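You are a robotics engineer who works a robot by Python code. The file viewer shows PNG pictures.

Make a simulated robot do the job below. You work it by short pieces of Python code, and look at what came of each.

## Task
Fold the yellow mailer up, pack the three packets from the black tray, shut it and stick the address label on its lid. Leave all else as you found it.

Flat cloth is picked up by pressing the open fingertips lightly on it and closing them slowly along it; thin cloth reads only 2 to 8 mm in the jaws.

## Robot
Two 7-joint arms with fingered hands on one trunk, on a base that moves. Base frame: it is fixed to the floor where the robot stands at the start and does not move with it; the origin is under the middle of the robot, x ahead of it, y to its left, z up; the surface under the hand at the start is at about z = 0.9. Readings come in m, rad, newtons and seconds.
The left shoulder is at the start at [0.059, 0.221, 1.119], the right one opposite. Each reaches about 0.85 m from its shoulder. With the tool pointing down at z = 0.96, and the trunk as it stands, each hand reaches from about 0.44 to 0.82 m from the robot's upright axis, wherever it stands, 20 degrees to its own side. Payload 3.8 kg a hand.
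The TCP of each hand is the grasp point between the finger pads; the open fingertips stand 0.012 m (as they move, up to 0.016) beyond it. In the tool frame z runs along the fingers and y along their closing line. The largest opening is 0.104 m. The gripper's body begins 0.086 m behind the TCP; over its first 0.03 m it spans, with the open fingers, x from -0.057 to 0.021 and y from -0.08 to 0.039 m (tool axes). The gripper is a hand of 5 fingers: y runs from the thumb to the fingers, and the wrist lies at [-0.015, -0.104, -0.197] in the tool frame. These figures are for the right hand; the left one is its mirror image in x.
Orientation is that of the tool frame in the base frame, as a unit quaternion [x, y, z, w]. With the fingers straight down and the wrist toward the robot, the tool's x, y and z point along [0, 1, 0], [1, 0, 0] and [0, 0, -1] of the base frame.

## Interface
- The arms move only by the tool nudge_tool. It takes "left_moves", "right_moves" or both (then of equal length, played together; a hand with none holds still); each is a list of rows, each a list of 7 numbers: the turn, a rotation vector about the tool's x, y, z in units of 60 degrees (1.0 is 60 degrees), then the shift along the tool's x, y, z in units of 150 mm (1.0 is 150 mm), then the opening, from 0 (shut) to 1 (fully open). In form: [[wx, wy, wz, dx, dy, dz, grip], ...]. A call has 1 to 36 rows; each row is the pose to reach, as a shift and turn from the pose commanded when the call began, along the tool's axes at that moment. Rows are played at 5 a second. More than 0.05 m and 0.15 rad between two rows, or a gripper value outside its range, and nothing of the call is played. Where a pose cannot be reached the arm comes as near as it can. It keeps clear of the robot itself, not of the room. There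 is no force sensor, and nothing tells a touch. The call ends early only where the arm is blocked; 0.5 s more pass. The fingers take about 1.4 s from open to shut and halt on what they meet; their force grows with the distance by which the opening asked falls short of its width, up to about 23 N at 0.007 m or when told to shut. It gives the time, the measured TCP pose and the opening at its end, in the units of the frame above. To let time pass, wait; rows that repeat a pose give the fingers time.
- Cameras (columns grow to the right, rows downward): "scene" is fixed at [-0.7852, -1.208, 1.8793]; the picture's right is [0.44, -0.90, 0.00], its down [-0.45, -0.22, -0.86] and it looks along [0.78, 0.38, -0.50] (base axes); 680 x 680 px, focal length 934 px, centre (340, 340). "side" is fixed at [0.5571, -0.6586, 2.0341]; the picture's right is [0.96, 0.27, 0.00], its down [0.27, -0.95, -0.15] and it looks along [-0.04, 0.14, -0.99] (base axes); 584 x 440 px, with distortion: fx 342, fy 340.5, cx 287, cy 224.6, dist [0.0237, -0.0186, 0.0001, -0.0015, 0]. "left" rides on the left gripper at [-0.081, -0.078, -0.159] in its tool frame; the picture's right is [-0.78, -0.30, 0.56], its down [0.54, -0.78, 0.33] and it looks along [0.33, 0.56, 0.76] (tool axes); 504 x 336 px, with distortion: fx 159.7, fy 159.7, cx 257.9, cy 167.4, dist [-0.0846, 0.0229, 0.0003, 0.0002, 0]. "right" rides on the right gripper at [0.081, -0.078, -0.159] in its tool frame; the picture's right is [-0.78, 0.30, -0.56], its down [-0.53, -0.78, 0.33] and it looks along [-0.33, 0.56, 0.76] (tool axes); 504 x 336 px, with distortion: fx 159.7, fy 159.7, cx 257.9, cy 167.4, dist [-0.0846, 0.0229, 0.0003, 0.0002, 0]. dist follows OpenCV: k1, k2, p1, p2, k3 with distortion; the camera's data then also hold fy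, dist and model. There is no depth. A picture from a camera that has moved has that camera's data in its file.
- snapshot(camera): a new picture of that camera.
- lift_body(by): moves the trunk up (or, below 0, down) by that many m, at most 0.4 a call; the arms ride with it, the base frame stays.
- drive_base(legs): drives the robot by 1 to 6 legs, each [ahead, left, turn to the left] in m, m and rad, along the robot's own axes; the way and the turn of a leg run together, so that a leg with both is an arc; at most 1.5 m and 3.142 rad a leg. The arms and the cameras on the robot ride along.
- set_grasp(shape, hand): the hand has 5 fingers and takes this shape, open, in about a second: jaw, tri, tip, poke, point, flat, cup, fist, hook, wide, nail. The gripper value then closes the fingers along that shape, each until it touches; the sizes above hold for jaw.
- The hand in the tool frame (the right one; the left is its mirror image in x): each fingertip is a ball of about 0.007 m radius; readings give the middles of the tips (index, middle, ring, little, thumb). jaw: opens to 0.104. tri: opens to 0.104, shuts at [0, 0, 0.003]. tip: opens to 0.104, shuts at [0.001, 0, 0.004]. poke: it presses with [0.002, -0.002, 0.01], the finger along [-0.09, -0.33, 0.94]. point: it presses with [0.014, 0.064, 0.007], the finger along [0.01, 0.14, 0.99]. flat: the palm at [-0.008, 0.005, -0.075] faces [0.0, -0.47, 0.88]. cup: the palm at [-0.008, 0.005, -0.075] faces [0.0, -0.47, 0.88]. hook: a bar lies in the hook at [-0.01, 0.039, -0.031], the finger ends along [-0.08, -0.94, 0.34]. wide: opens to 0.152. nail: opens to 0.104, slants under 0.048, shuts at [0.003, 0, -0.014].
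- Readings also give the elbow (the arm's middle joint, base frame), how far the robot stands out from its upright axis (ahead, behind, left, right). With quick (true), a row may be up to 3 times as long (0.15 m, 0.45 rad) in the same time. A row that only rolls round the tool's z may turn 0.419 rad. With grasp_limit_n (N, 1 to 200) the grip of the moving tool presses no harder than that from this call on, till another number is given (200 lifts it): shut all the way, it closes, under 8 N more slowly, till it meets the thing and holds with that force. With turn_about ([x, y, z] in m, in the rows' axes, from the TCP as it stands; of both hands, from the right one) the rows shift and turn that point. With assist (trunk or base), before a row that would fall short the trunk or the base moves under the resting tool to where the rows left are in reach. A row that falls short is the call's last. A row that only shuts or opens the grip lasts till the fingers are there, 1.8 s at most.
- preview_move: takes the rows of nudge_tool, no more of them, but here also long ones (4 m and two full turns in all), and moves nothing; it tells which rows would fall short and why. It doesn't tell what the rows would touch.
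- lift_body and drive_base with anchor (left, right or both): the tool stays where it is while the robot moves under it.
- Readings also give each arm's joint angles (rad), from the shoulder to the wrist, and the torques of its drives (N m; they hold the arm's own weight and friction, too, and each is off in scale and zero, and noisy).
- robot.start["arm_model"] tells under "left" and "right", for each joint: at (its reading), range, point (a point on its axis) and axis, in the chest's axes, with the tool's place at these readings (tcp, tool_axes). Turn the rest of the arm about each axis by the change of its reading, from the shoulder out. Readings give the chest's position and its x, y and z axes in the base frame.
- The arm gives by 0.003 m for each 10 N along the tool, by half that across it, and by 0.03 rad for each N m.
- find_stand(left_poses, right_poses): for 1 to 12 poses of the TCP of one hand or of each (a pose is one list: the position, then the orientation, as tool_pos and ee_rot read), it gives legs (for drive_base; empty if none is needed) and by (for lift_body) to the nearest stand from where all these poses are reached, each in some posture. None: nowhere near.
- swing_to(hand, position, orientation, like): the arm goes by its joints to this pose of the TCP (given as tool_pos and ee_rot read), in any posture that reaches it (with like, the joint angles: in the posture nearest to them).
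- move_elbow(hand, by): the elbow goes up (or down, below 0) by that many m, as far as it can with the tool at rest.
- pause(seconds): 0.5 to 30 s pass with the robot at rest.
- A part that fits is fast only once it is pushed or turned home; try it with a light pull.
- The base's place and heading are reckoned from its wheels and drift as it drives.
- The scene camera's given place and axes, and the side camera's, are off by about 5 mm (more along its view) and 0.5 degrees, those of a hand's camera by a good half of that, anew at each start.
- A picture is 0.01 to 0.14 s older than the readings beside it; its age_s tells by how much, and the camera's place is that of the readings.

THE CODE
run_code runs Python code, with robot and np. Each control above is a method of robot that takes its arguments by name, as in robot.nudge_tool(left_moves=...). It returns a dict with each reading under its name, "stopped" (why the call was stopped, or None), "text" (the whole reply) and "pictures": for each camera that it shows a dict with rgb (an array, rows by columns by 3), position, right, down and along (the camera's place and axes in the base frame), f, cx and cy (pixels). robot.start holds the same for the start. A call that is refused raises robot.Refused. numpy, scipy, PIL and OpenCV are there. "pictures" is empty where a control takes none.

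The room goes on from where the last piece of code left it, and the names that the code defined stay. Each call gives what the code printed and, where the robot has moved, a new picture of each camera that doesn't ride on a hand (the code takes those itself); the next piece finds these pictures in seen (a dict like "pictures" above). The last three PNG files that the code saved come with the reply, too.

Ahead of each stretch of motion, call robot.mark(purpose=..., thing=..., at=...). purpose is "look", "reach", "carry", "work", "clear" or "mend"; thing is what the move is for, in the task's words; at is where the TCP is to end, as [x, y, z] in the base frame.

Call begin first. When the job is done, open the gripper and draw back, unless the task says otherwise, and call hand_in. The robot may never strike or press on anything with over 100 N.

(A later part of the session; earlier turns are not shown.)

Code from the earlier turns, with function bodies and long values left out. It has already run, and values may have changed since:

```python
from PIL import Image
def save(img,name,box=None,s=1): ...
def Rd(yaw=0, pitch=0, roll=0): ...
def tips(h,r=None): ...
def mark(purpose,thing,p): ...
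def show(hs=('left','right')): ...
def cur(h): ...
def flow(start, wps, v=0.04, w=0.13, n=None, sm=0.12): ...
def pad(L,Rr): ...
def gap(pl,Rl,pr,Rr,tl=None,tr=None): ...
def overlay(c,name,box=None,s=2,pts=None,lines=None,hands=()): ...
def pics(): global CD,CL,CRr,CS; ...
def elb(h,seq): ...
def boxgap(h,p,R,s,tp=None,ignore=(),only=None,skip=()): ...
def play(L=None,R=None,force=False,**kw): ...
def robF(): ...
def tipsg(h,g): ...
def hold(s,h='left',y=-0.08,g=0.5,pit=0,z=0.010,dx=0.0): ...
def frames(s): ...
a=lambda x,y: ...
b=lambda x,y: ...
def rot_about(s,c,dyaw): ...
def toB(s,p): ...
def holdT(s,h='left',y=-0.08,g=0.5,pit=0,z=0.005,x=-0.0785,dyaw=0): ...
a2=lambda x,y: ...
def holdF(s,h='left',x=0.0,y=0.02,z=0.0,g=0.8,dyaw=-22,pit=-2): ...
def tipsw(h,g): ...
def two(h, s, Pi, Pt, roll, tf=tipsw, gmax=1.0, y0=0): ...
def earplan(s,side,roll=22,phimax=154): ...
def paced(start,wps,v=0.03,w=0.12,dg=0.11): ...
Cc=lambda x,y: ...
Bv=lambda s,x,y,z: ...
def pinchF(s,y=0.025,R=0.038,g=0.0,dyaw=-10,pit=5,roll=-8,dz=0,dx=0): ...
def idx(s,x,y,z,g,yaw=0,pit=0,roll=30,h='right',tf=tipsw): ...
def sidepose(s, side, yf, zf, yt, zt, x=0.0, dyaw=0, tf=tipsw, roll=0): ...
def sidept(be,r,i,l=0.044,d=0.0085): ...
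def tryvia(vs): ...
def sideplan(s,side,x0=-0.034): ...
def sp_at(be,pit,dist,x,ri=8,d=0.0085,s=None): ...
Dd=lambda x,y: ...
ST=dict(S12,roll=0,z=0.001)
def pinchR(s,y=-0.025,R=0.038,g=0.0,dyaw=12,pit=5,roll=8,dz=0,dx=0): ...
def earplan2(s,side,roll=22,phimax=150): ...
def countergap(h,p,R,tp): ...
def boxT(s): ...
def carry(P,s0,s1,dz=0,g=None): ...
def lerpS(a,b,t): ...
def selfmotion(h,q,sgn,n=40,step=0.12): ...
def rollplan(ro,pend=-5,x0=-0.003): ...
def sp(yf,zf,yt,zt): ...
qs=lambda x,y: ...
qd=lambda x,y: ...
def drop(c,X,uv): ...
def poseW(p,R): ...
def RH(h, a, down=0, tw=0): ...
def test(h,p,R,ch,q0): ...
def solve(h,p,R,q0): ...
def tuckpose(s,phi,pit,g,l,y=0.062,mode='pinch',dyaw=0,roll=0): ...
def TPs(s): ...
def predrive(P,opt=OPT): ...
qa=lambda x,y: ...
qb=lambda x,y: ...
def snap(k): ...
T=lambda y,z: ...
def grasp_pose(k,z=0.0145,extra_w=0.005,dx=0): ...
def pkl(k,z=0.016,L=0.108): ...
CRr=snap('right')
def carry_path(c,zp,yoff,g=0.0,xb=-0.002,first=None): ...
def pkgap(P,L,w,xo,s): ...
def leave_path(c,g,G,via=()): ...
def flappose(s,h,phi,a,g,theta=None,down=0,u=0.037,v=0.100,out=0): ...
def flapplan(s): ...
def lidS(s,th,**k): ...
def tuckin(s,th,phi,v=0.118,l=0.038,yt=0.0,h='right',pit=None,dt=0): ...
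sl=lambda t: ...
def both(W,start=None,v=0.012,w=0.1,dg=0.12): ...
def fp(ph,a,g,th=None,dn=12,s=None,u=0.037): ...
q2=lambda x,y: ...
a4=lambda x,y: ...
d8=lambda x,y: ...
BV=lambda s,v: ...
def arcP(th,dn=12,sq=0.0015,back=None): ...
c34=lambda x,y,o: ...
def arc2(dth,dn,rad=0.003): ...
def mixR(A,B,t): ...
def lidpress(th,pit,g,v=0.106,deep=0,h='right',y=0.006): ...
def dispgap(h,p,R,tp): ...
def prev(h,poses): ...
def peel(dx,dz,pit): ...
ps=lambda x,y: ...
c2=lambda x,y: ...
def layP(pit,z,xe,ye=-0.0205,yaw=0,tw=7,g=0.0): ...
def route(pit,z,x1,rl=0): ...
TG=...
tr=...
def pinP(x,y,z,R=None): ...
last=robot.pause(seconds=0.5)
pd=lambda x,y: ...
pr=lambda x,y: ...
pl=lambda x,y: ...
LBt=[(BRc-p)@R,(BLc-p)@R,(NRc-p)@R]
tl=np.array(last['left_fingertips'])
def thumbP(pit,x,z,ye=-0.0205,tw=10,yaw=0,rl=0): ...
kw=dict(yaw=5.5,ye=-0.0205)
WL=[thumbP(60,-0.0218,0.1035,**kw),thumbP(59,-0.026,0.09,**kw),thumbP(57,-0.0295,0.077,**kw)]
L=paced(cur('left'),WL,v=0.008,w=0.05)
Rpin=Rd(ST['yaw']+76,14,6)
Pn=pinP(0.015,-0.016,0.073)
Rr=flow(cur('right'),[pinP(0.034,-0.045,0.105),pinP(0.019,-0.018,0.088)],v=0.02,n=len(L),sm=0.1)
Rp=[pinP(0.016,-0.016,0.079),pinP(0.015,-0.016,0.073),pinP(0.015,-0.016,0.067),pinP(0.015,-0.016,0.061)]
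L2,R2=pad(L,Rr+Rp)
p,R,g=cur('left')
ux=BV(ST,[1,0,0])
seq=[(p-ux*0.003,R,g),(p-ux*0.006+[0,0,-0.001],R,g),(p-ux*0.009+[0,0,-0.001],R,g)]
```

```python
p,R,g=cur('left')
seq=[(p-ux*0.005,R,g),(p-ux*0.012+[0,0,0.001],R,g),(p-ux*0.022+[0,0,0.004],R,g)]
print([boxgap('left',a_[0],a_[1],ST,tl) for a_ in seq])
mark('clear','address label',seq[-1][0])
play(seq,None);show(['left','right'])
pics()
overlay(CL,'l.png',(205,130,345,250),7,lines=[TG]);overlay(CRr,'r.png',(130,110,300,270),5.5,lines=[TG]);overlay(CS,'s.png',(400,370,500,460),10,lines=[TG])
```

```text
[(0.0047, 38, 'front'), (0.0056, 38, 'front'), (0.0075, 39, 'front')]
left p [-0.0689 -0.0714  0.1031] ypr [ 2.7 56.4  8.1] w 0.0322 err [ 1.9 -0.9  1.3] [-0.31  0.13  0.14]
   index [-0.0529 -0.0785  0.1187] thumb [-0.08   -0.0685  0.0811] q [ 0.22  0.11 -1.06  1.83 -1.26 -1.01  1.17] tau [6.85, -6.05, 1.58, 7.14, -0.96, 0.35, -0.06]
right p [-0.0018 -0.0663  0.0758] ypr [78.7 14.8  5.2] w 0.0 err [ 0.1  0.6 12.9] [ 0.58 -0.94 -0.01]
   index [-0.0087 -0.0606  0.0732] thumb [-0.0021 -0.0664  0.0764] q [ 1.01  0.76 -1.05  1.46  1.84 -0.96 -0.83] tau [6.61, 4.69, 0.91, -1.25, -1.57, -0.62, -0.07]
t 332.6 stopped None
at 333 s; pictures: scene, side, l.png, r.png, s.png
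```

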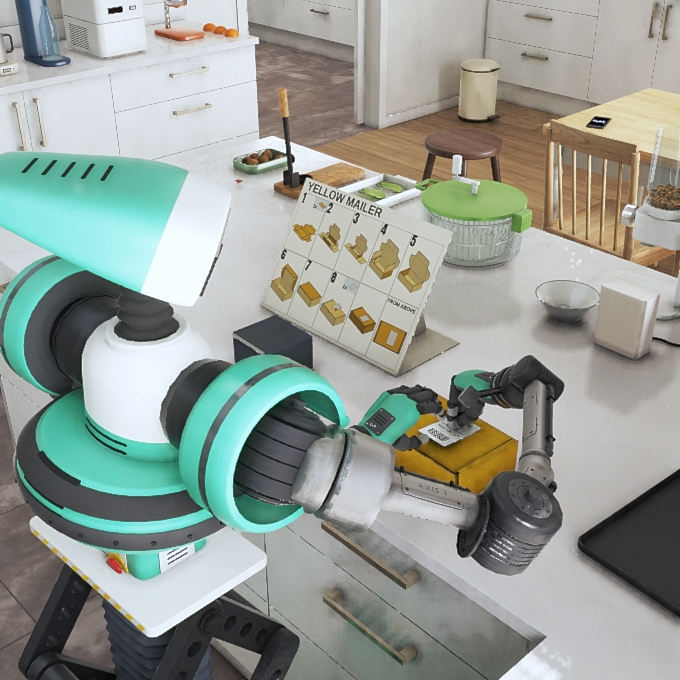

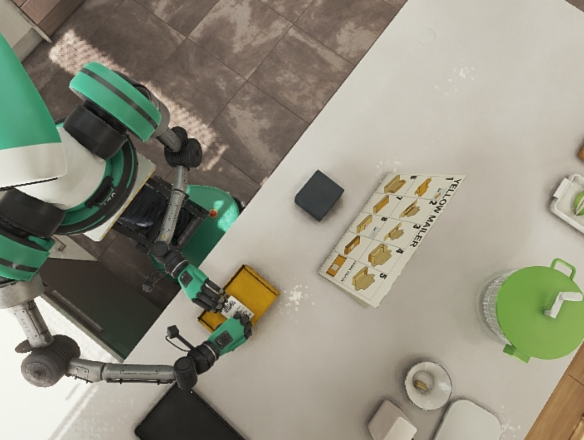

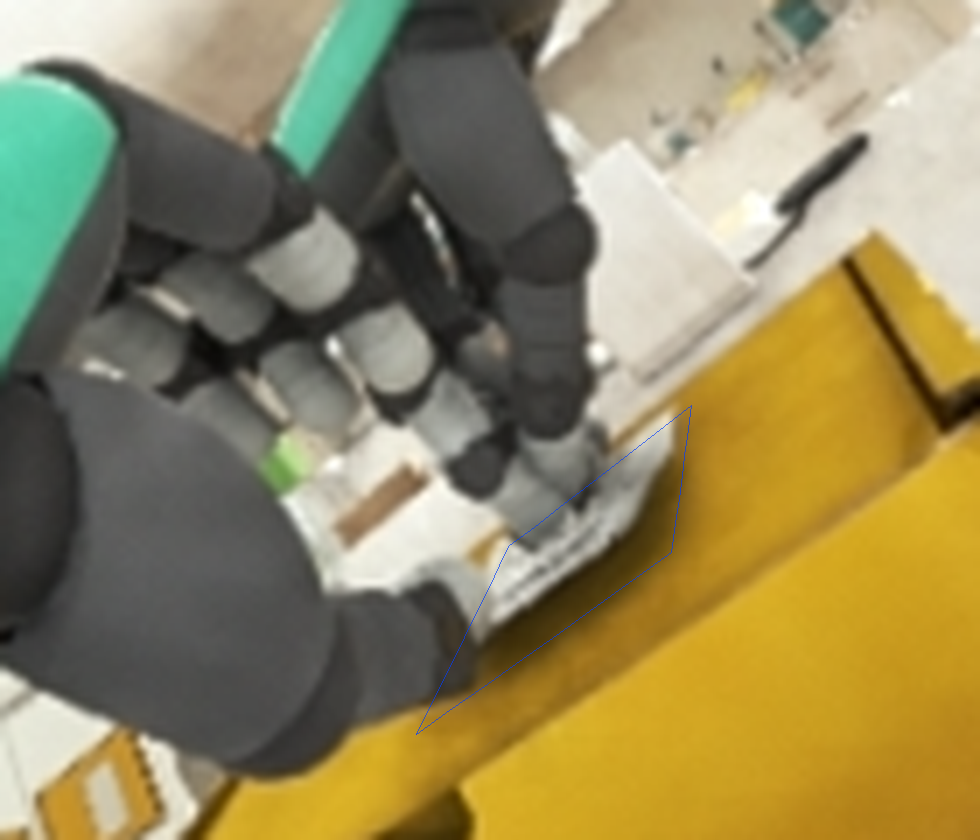

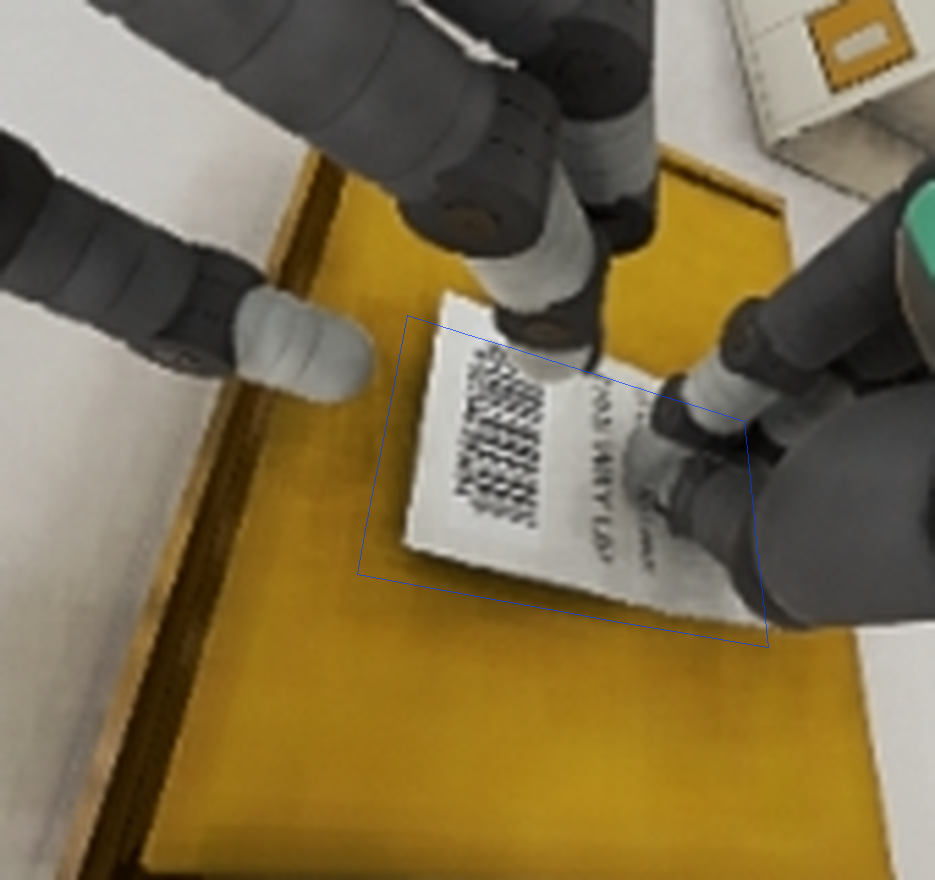

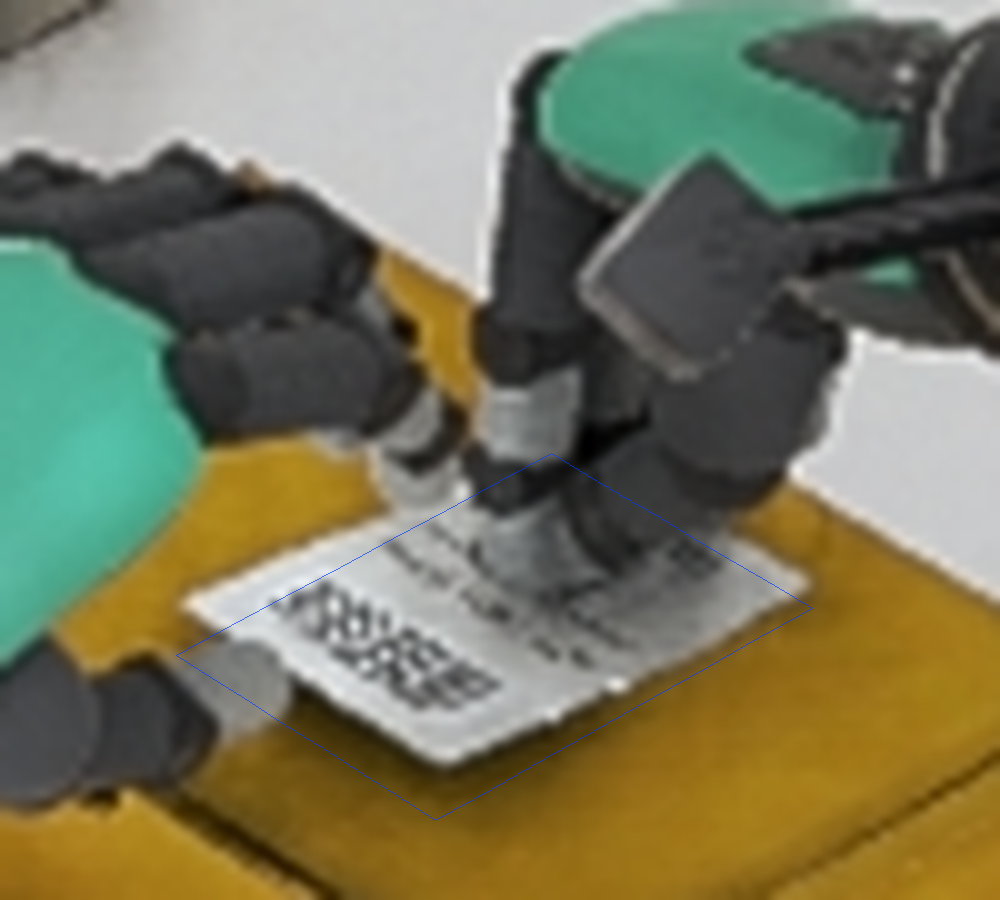

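```python
p,R,g=cur('left')
L=flow(cur('left'),[(p+[-0.015,0.03,0.025],R,g),(np.array([-0.13,0.13,0.17]),Rd(0,55,0),g)],v=0.04,w=0.1,sm=0.1)
n=len(L);L=[(a_[0],a_[1],g+(0.8-g)*max(0,(i-1))/(n-2)) for i,a_ in enumerate(L)]
Rp0=Rpin;Rpin=Rd(ST['yaw']+76,14,-1)
Rr=[pinP(0.015,-0.016,0.069,Rp0),pinP(0.014,-0.016,0.079,Rp0),pinP(0.006,-0.015,0.087,mixR(Rp0,Rpin,0.3)),pinP(-0.012,-0.014,0.089,mixR(Rp0,Rpin,0.7)),pinP(-0.025,-0.0135,0.085),pinP(-0.027,-0.0135,0.077),pinP(-0.027,-0.0135,0.07),pinP(-0.027,-0.0135,0.064),pinP(-0.027,-0.0135,0.059)]
L2,R2=pad(L,Rr)
print(n,[gap(a_[0],a_[1],b_[0],b_[1],tipsw('left',a_[2]),tr)[0] for a_,b_ in zip(L2,R2)],[boxgap('left',a_[0],a_[1],ST,tipsw('left',a_[2]))[0] for a_ in L],[countergap('left',a_[0],a_[1],tipsw('left',a_[2]))[0] for a_ in L],elb('left',L))
assert min(gap(a_[0],a_[1],b_[0],b_[1],tipsw('left',a_[2]),tr)[0] for a_,b_ in zip(L2,R2))>0.01
mark('work','address label (press it on)',Rr[-1][0])
play(L,Rr);show(['left','right']);print([toB(ST,t).round(4).tolist() for t in tips('right')])
pics()
overlay(CL,'l.png',(344,96,504,236),6,lines=[TG]);overlay(CRr,'r.png',(150,110,320,270),5.5,lines=[TG]);overlay(CS,'s.png',(400,370,500,460),10,lines=[TG])
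```

```text
7 [0.046, 0.058, 0.0664, 0.0824, 0.1143, 0.1549, 0.1774, 0.1795, 0.1813] [0.0186, 0.0361, 0.0399, 0.0463, 0.0593, 0.086, 0.1034] [0.0853, 0.1026, 0.105, 0.1068, 0.1084, 0.1106, 0.1098] ('ikerr 0.0001', 'elbow', array([-0.489,  0.206,  0.071]), 'q4', np.float64(1.9), np.float64(2.49), 'q6', np.float64(-1.01))
left p [-0.1288  0.1292  0.1714] ypr [ 0.2 55.  -0.3] w 0.1211 err [ 1.2 -0.8  1.4] [-0.31  0.01  0.25]
   index [-0.0921  0.1242  0.2291] thumb [-0.171   0.1289  0.1171] q [-0.06  0.82 -0.61  2.49 -0.83 -0.88  1.29] tau [4.44, 3.47, 3.36, 6.05, -0.79, 0.14, -0.1]
right p [-0.0441 -0.0644  0.0724] ypr [78.3 14.8 -1.6] w 0.0 err [ 0.2  1.9 10.8] [ 0.64 -0.74 -0.28]
   index [-0.0506 -0.0588  0.0688] thumb [-0.0441 -0.0642  0.0729] q [ 0.96  0.92 -1.1   1.75  1.7  -0.79 -0.72] tau [6.02, 3.79, 1.48, -0.14, -0.67, -1.0, -0.05]
t 335.5 stopped None
[[-0.0297, -0.0129, 0.0688], [-0.0122, -0.021, 0.0704], [0.0051, -0.0216, 0.0751], [0.0184, -0.0271, 0.0863], [-0.0235, -0.0186, 0.0729]]
at 336 s; pictures: scene, side, l.png, r.png, s.png
```

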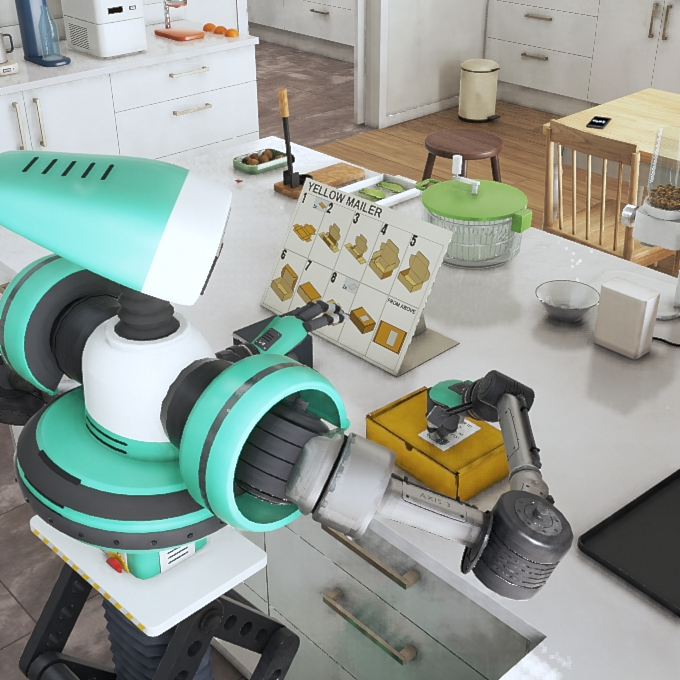

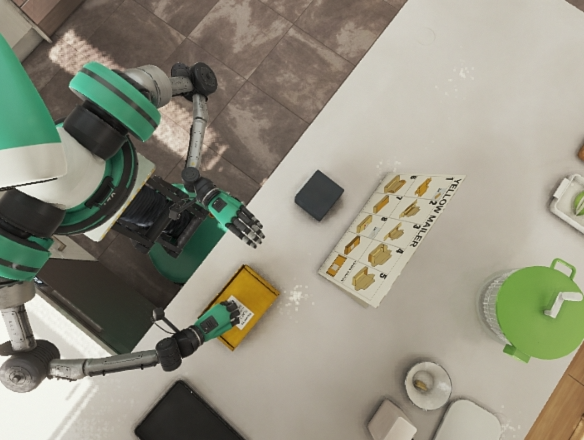

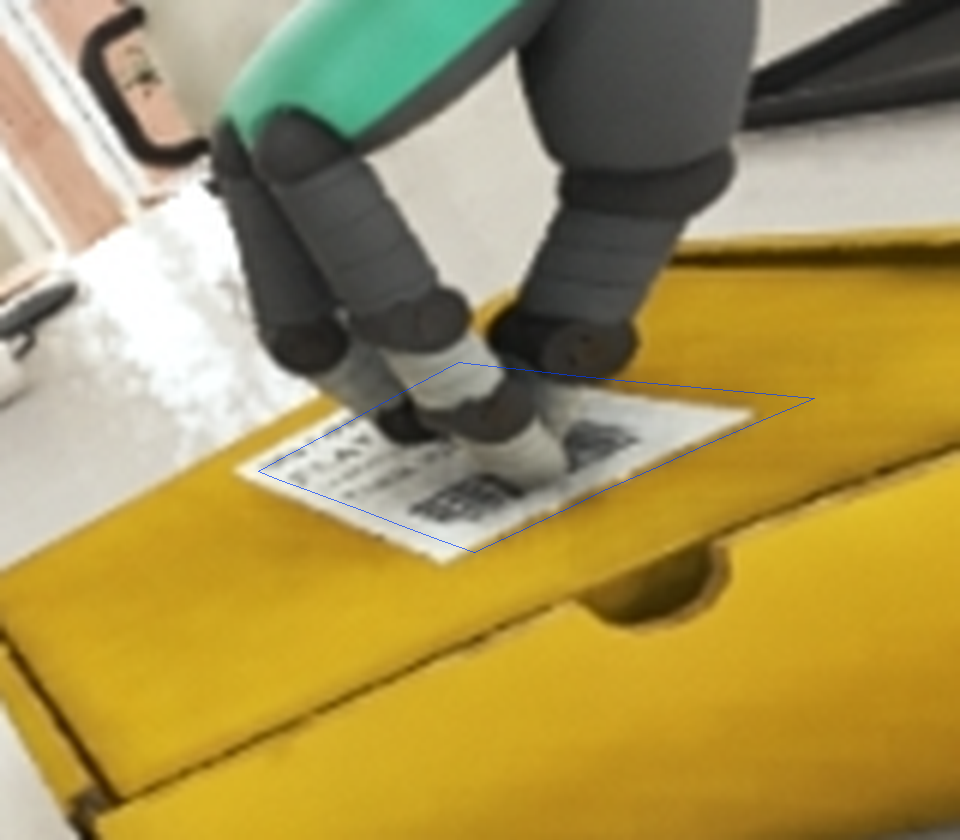

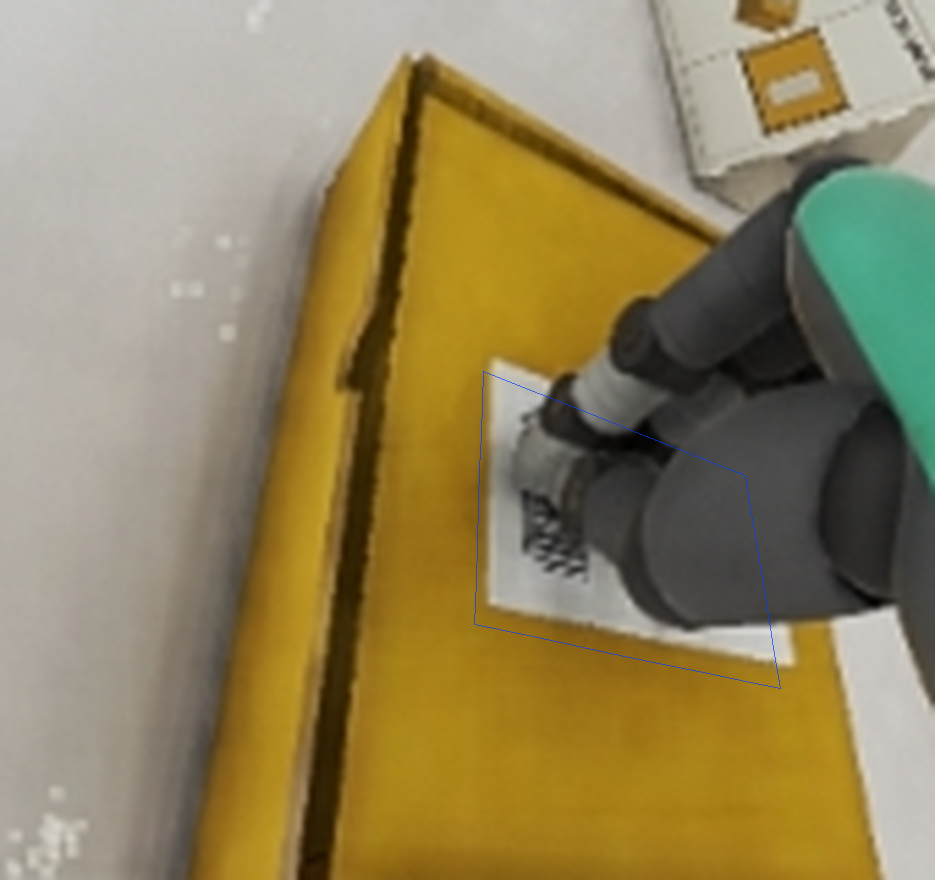

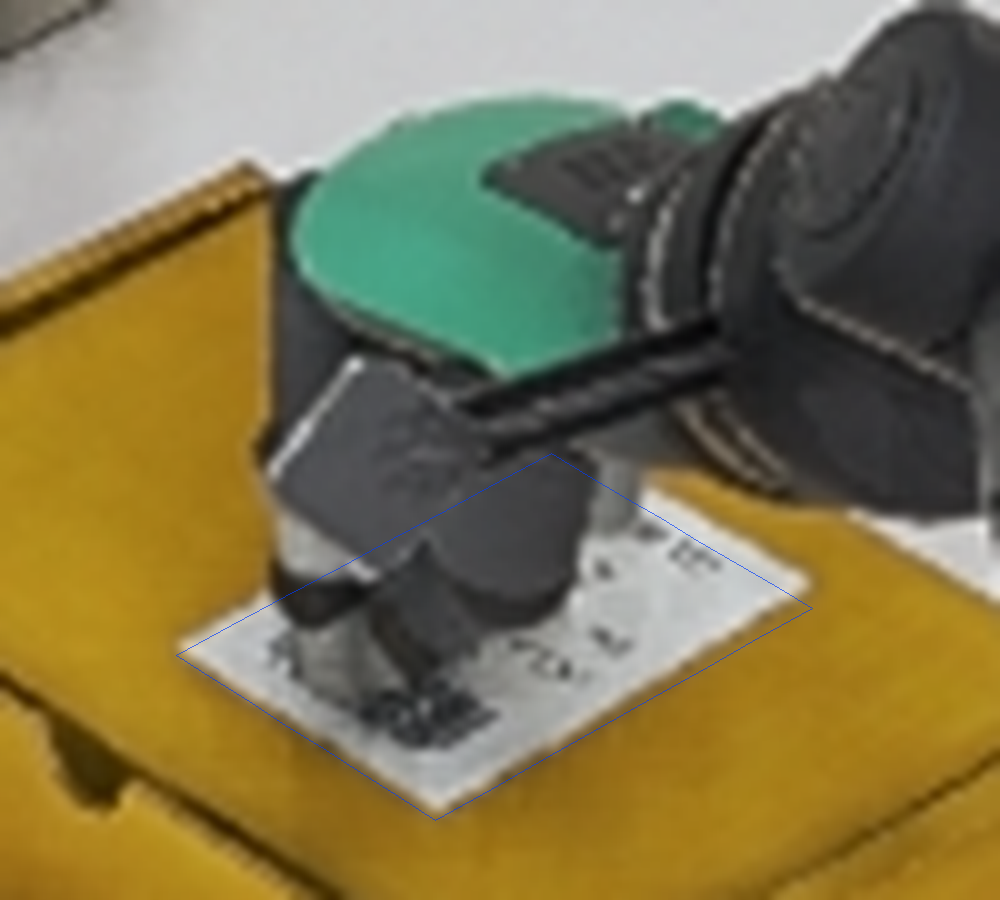

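```python
p,R,g=cur('right')
seq=[pinP(-0.027,-0.0135,0.068),pinP(-0.027,-0.014,0.08)]
seq+=flow(seq[-1],[pinP(-0.02,-0.04,0.11),pinP(-0.01,-0.085,0.125)],v=0.03,sm=0.1)
mark('clear','address label',seq[-1][0])
play(None,seq);show(['right'])
pics()
save(CL['rgb'],'l.png',(344,96,504,236),6);save(CRr['rgb'],'r.png',(110,110,280,270),5.5);save(CS['rgb'],'s.png',(400,370,500,460),10)
```

```text
right p [-0.0252 -0.1371  0.1287] ypr [78.5 14.3 -0.9] w 0.0 err [-1.2 -0.2  1.1] [ 0.29  0.01 -0.06]
   index [-0.0317 -0.1315  0.1252] thumb [-0.0243 -0.1368  0.1283] q [ 0.98  1.05 -0.96  1.72  1.89 -0.97 -0.84] tau [13.23, 3.56, 8.04, 1.18, 0.5, 0.61, 0.06]
t 337.2 stopped None
at 337 s; pictures: scene, side, l.png, r.png, s.png
```

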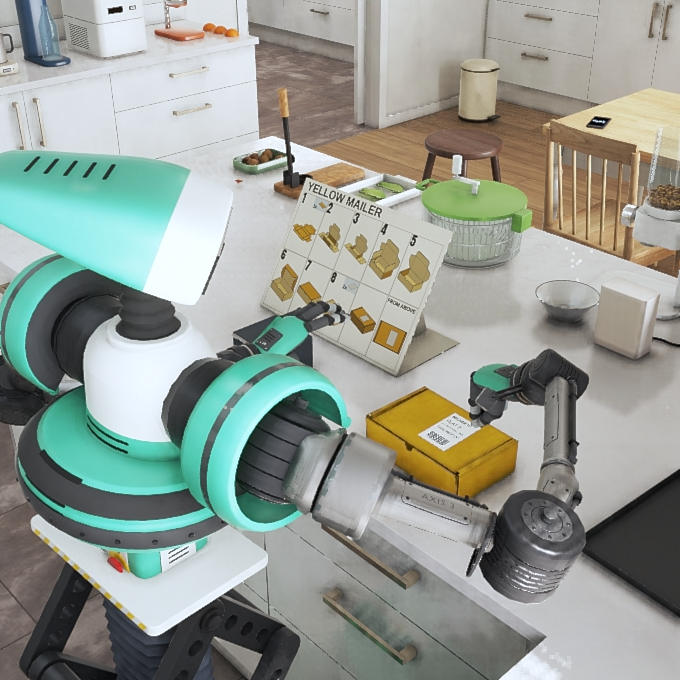

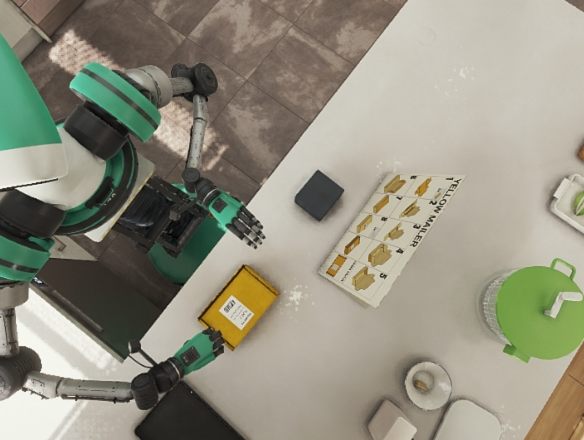

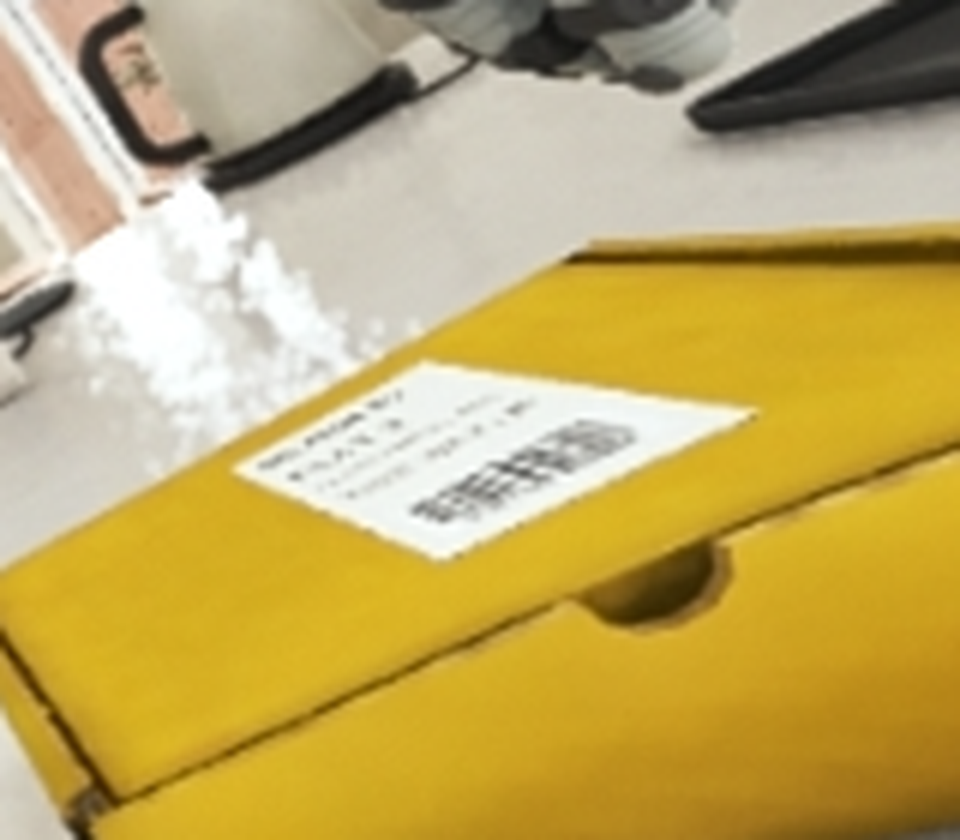

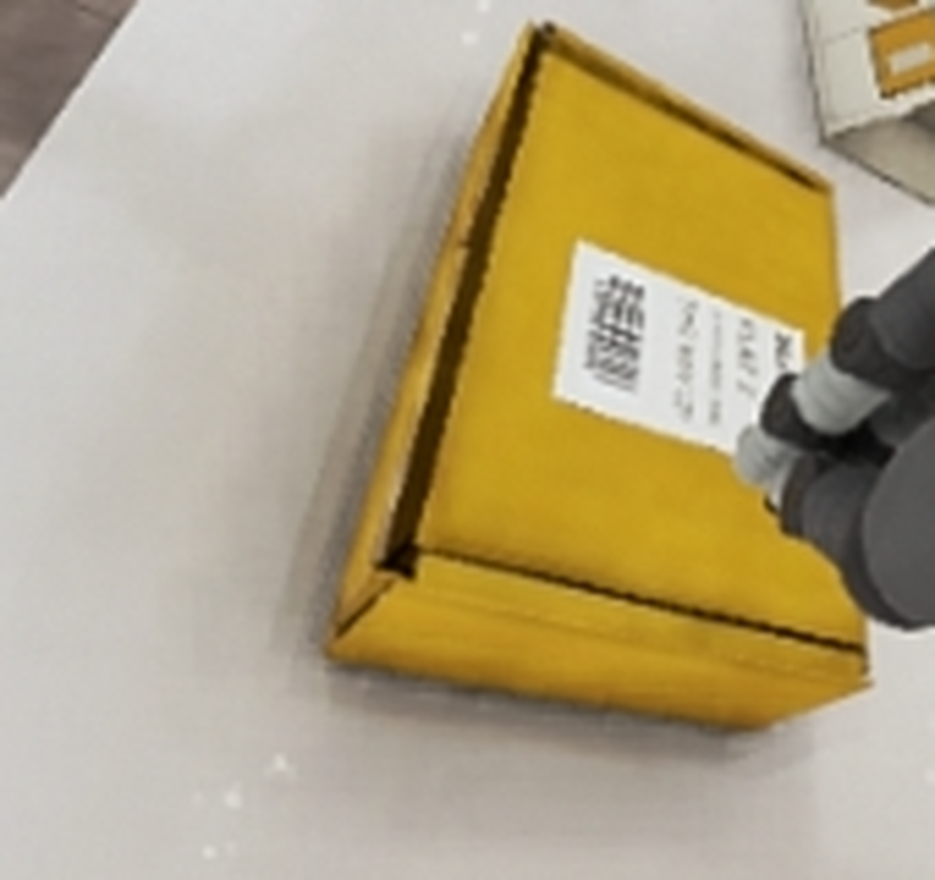

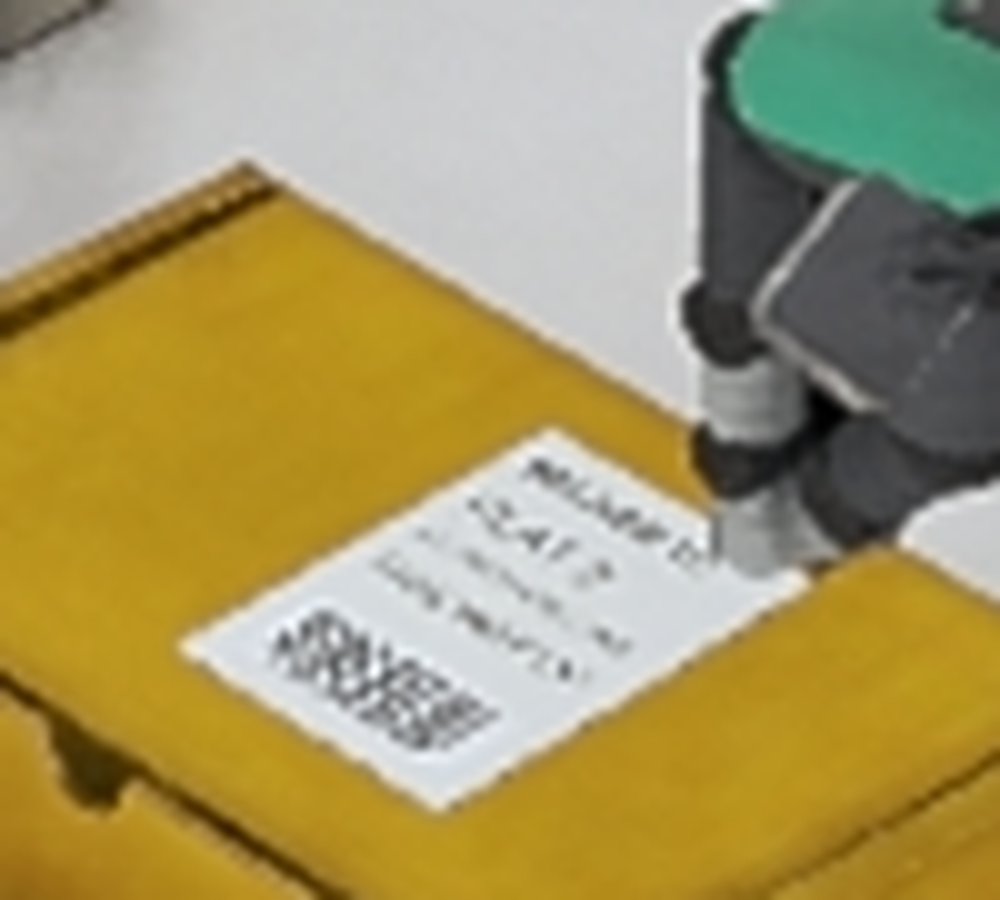

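```python
CS1,CL1,CD1=CS,CL,CD
Rpin=Rd(ST['yaw']+76,14,2)
seq=flow(cur('right'),[pinP(0.012,-0.03,0.10),pinP(0.02,-0.006,0.08)],v=0.03,sm=0.1)+[pinP(0.02,-0.005,0.073),pinP(0.02,-0.005,0.068),pinP(0.02,-0.01,0.068),pinP(0.02,-0.015,0.068),pinP(0.02,-0.02,0.068)]
mark('work','address label (rub it to check that it sticks)',seq[-1][0])
play(None,seq);show(['right']);print([toB(ST,t).round(4).tolist() for t in tips('right')])
pics()
def pair(a_,b_,box,s,name):
    A_=Image.fromarray(a_['rgb']).crop(box);B_=Image.fromarray(b_['rgb']).crop(box);w,h=int(A_.width*s),int(A_.height*s)
    im=Image.new('RGB',(w,2*h));im.paste(A_.resize((w,h),Image.LANCZOS),(0,0));im.paste(B_.resize((w,h),Image.LANCZOS),(0,h));im.save(name)
pair(CL1,CL,(324,136,504,246),5,'l.png');pair(CS1,CS,(360,385,525,480),6,'s.png')
```

```text
right p [ 0.0027 -0.0684  0.0767] ypr [78.6 14.4  1.5] w 0.0 err [-0.4  2.2  6.4] [ 0.31 -0.53 -0.02]
   index [-0.0047 -0.0621  0.0735] thumb [ 0.0028 -0.0674  0.077 ] q [ 1.01  0.78 -1.05  1.49  1.8  -0.93 -0.84] tau [10.43, 4.11, 4.01, 0.84, -0.08, -0.85, 0.05]
t 339.5 stopped None
[[0.016, -0.0184, 0.0735], [0.0325, -0.025, 0.0739], [0.0513, -0.0294, 0.0762], [0.0657, -0.0342, 0.0883], [0.0233, -0.0239, 0.077]]
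at 340 s; pictures: scene, side, l.png, s.png
```

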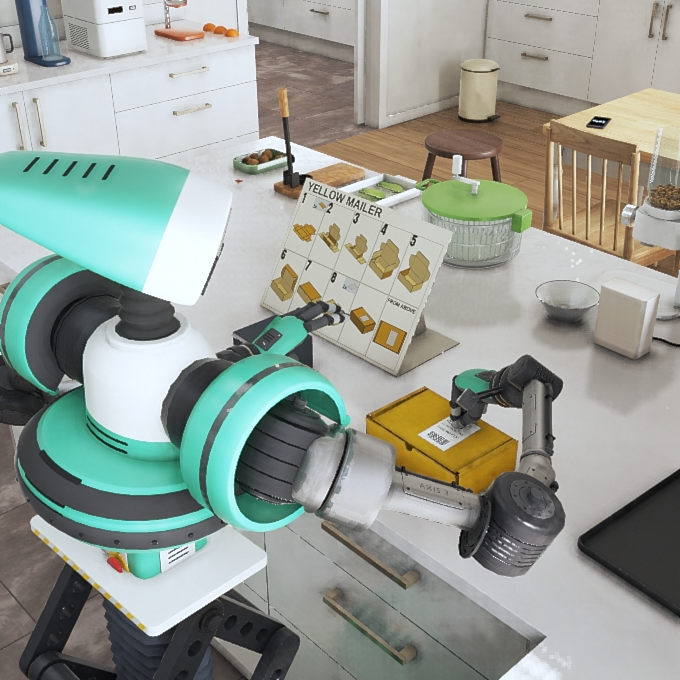

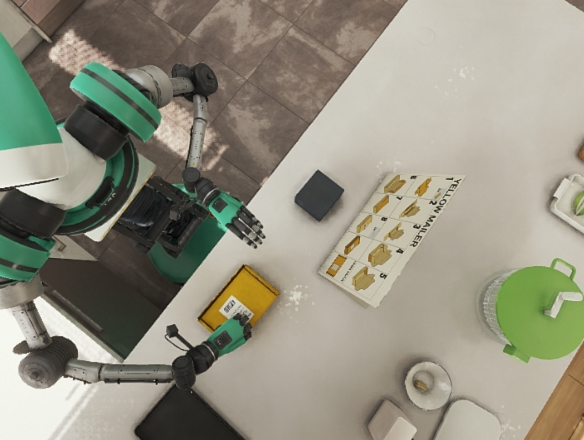

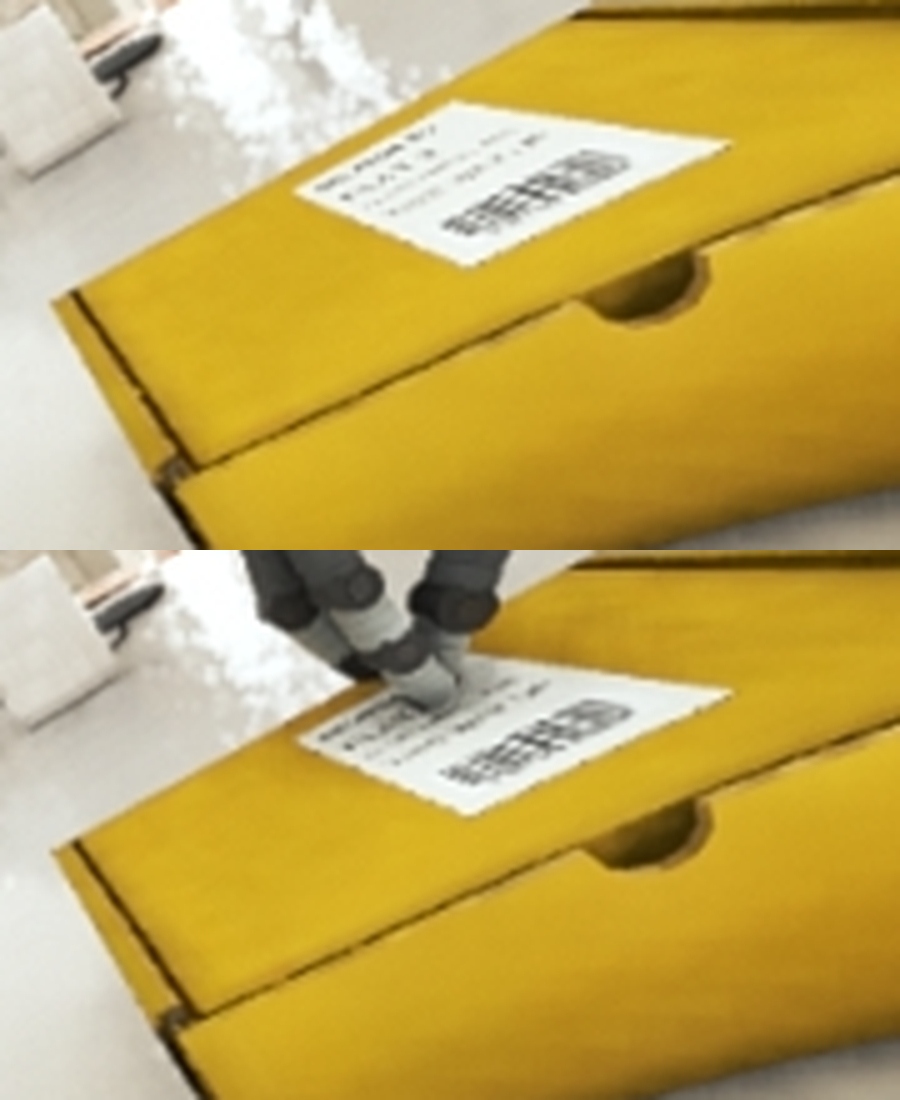

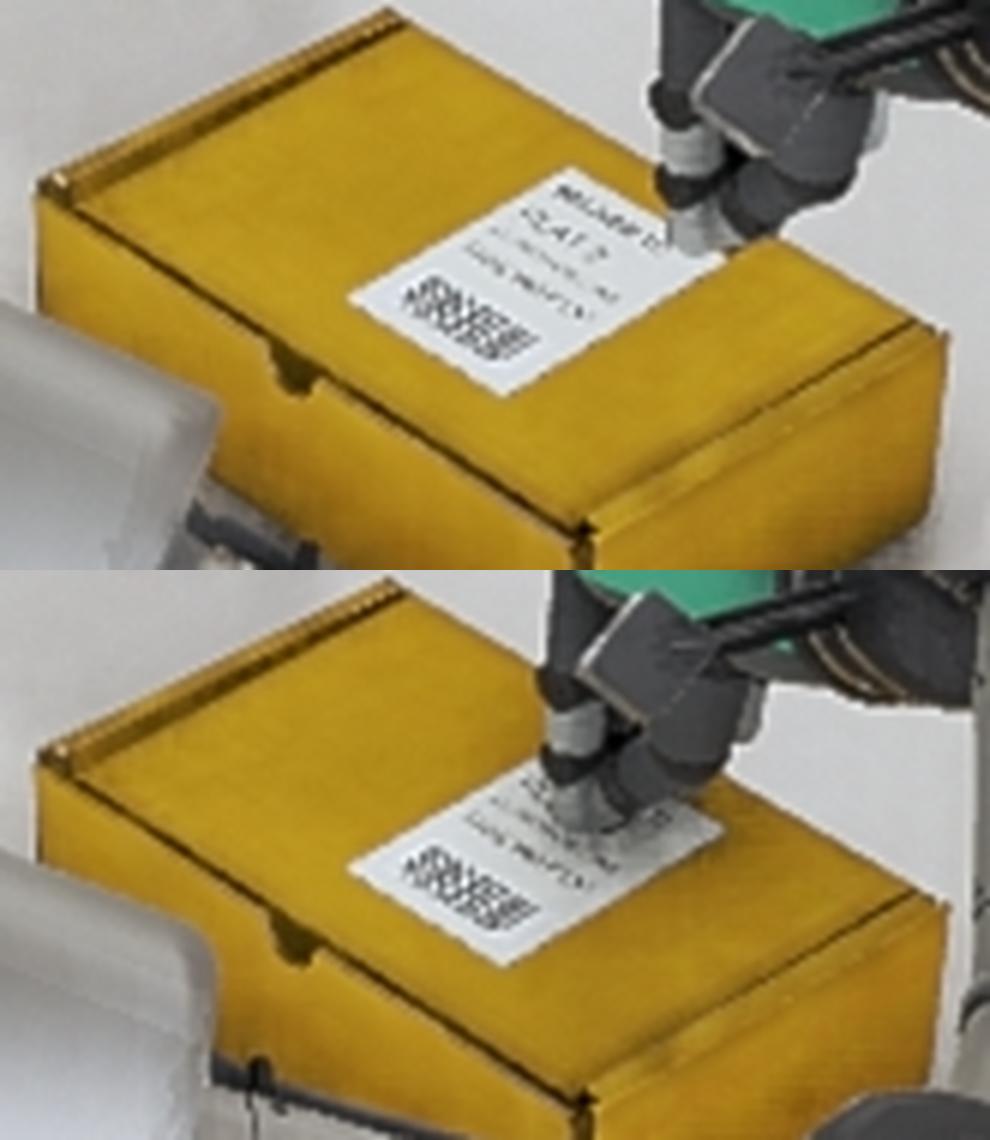

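```python
seq=[pinP(x,-0.015,z) for x,z in((0.017,0.066),(0.008,0.0648),(-0.002,0.064),(-0.012,0.0635),(-0.022,0.063),(-0.032,0.0625))]
mark('work','address label (smooth it down)',seq[-1][0])
play(None,seq);show(['right']);print([toB(ST,t).round(4).tolist() for t in tips('right')])
pics();pair(CL1,CL,(324,136,504,246),5,'l.png');pair(CS1,CS,(360,385,525,480),6,'s.png')
```

```text
right p [-0.0486 -0.0682  0.0729] ypr [78.4 14.4  1.2] w 0.0 err [ 0.4 -0.2  8.1] [ 0.24 -0.87 -0.17]
   index [-0.0561 -0.0645  0.07  ] thumb [-0.0464 -0.0663  0.0741] q [ 0.96  0.92 -1.09  1.74  1.74 -0.83 -0.72] tau [6.62, 2.71, 2.37, 0.87, 0.06, -1.09, 0.12]
t 341.2 stopped None
[[-0.0355, -0.0184, 0.07], [-0.0174, -0.0241, 0.0707], [0.0002, -0.0256, 0.0733], [0.0133, -0.032, 0.0851], [-0.0258, -0.0206, 0.0741]]
at 341 s; pictures: scene, side, l.png, s.png
```

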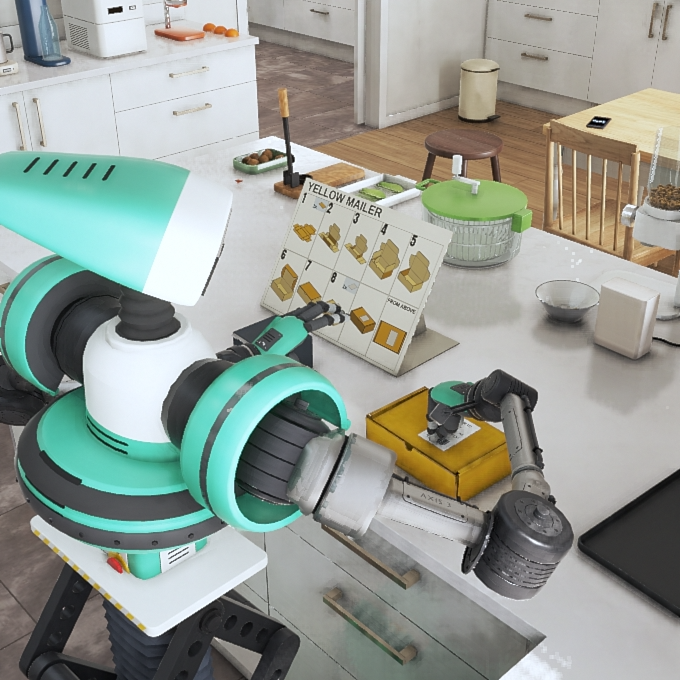

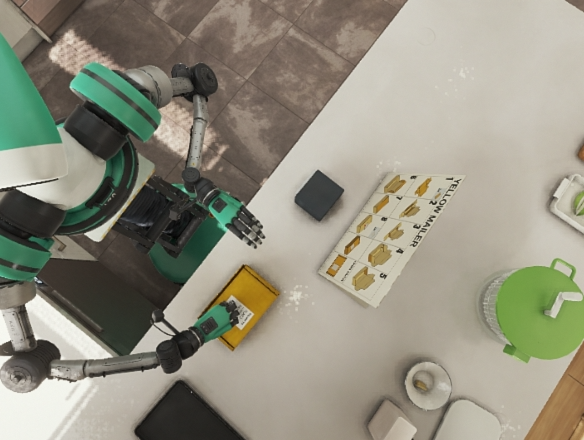

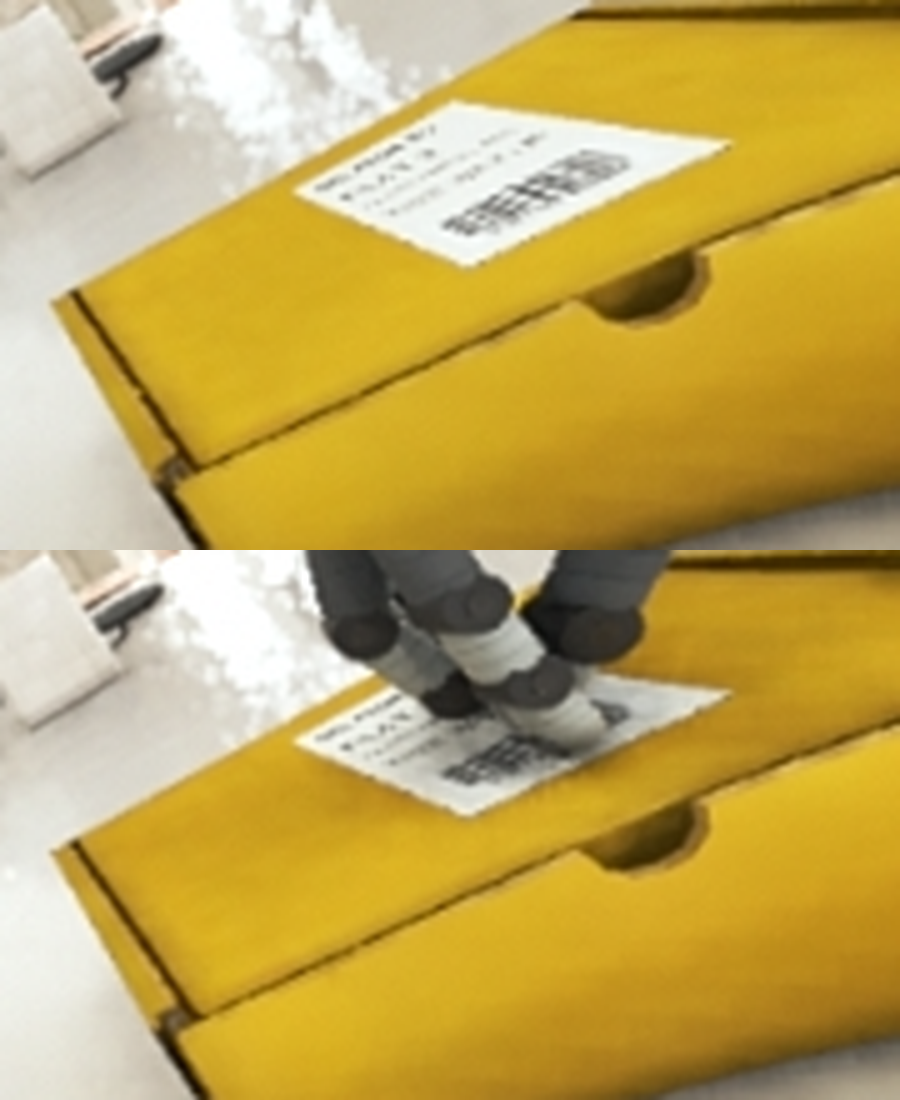

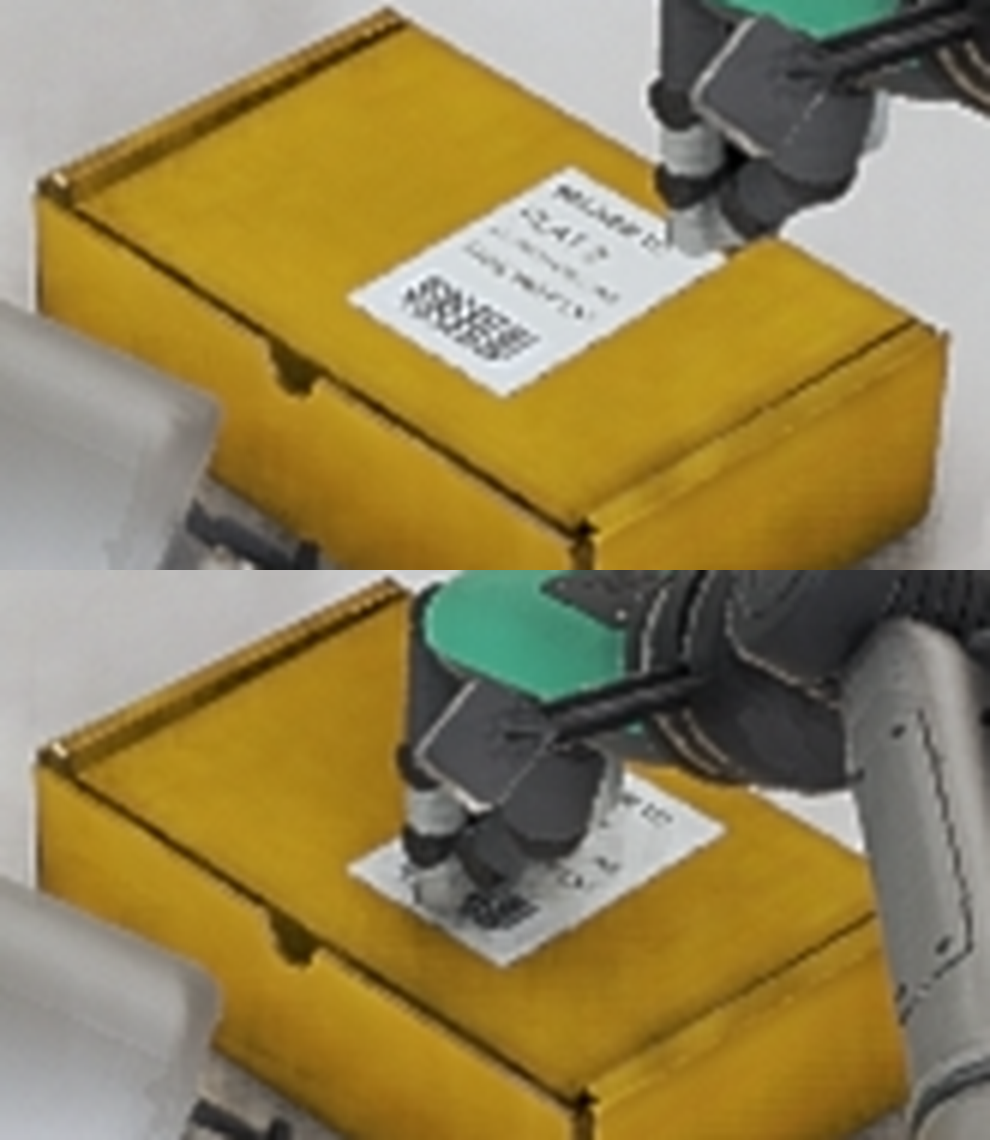

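```python
s0=[pinP(-0.032,-0.015,0.072),pinP(-0.032,-0.016,0.085)]
Rend=Rd(60,8,0)
fl=flow(s0[-1],[(s0[-1][0]+[-0.005,-0.03,0.05],Rpin,0),(np.array([-0.075,-0.20,0.21]),Rend,0)],v=0.04,w=0.1,sm=0.1)
n=len(fl);fl=[(a_[0],a_[1],0.8*(i+1)/n) for i,a_ in enumerate(fl)]
print(n,[boxgap('right',a_[0],a_[1],ST,tipsw('right',a_[2]))[0] for a_ in fl],elb('right',fl))
mark('clear','yellow mailer',fl[-1][0])
play(None,s0+fl);show(['left','right'])
pics()
save(CRr['rgb'],'r.png',None,2);save(CL['rgb'],'l.png',None,2);save(CD['rgb'],'d.png',(185,250,295,360),8)
```

```text
6 [0.0252, 0.0543, 0.0731, 0.1025, 0.1303, 0.1457] ('ikerr 0.0000', 'elbow', array([-0.296, -0.458,  0.261]), 'q4', np.float64(1.77), np.float64(2.07), 'q6', np.float64(-0.98))
left p [-0.1279  0.1299  0.1699] ypr [ 0.3 54.8 -0.4] w 0.1211 err [ 2.1 -0.1 -0.1] [-0.36  0.22  0.26]
   index [-0.091   0.1249  0.2275] thumb [-0.1703  0.1295  0.1157] q [-0.06  0.82 -0.61  2.49 -0.82 -0.88  1.29] tau [5.27, 3.13, 3.43, 6.37, -0.88, 0.33, -0.03]
right p [-0.0752 -0.2014  0.2112] ypr [60.2  8.1  0.2] w 0.0557 err [-0.2 -1.4  1.2] [0.17 0.09 0.2 ]
   index [-0.0611 -0.1655  0.2134] thumb [-0.0933 -0.2348  0.2032] q [ 1.1   1.4  -0.92  2.08  1.8  -0.98 -0.31] tau [10.03, 3.7, 7.82, -0.82, 0.23, 0.79, 0.0]
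t 343.3 stopped None
at 343 s; pictures: scene, side, r.png, l.png, d.png
```

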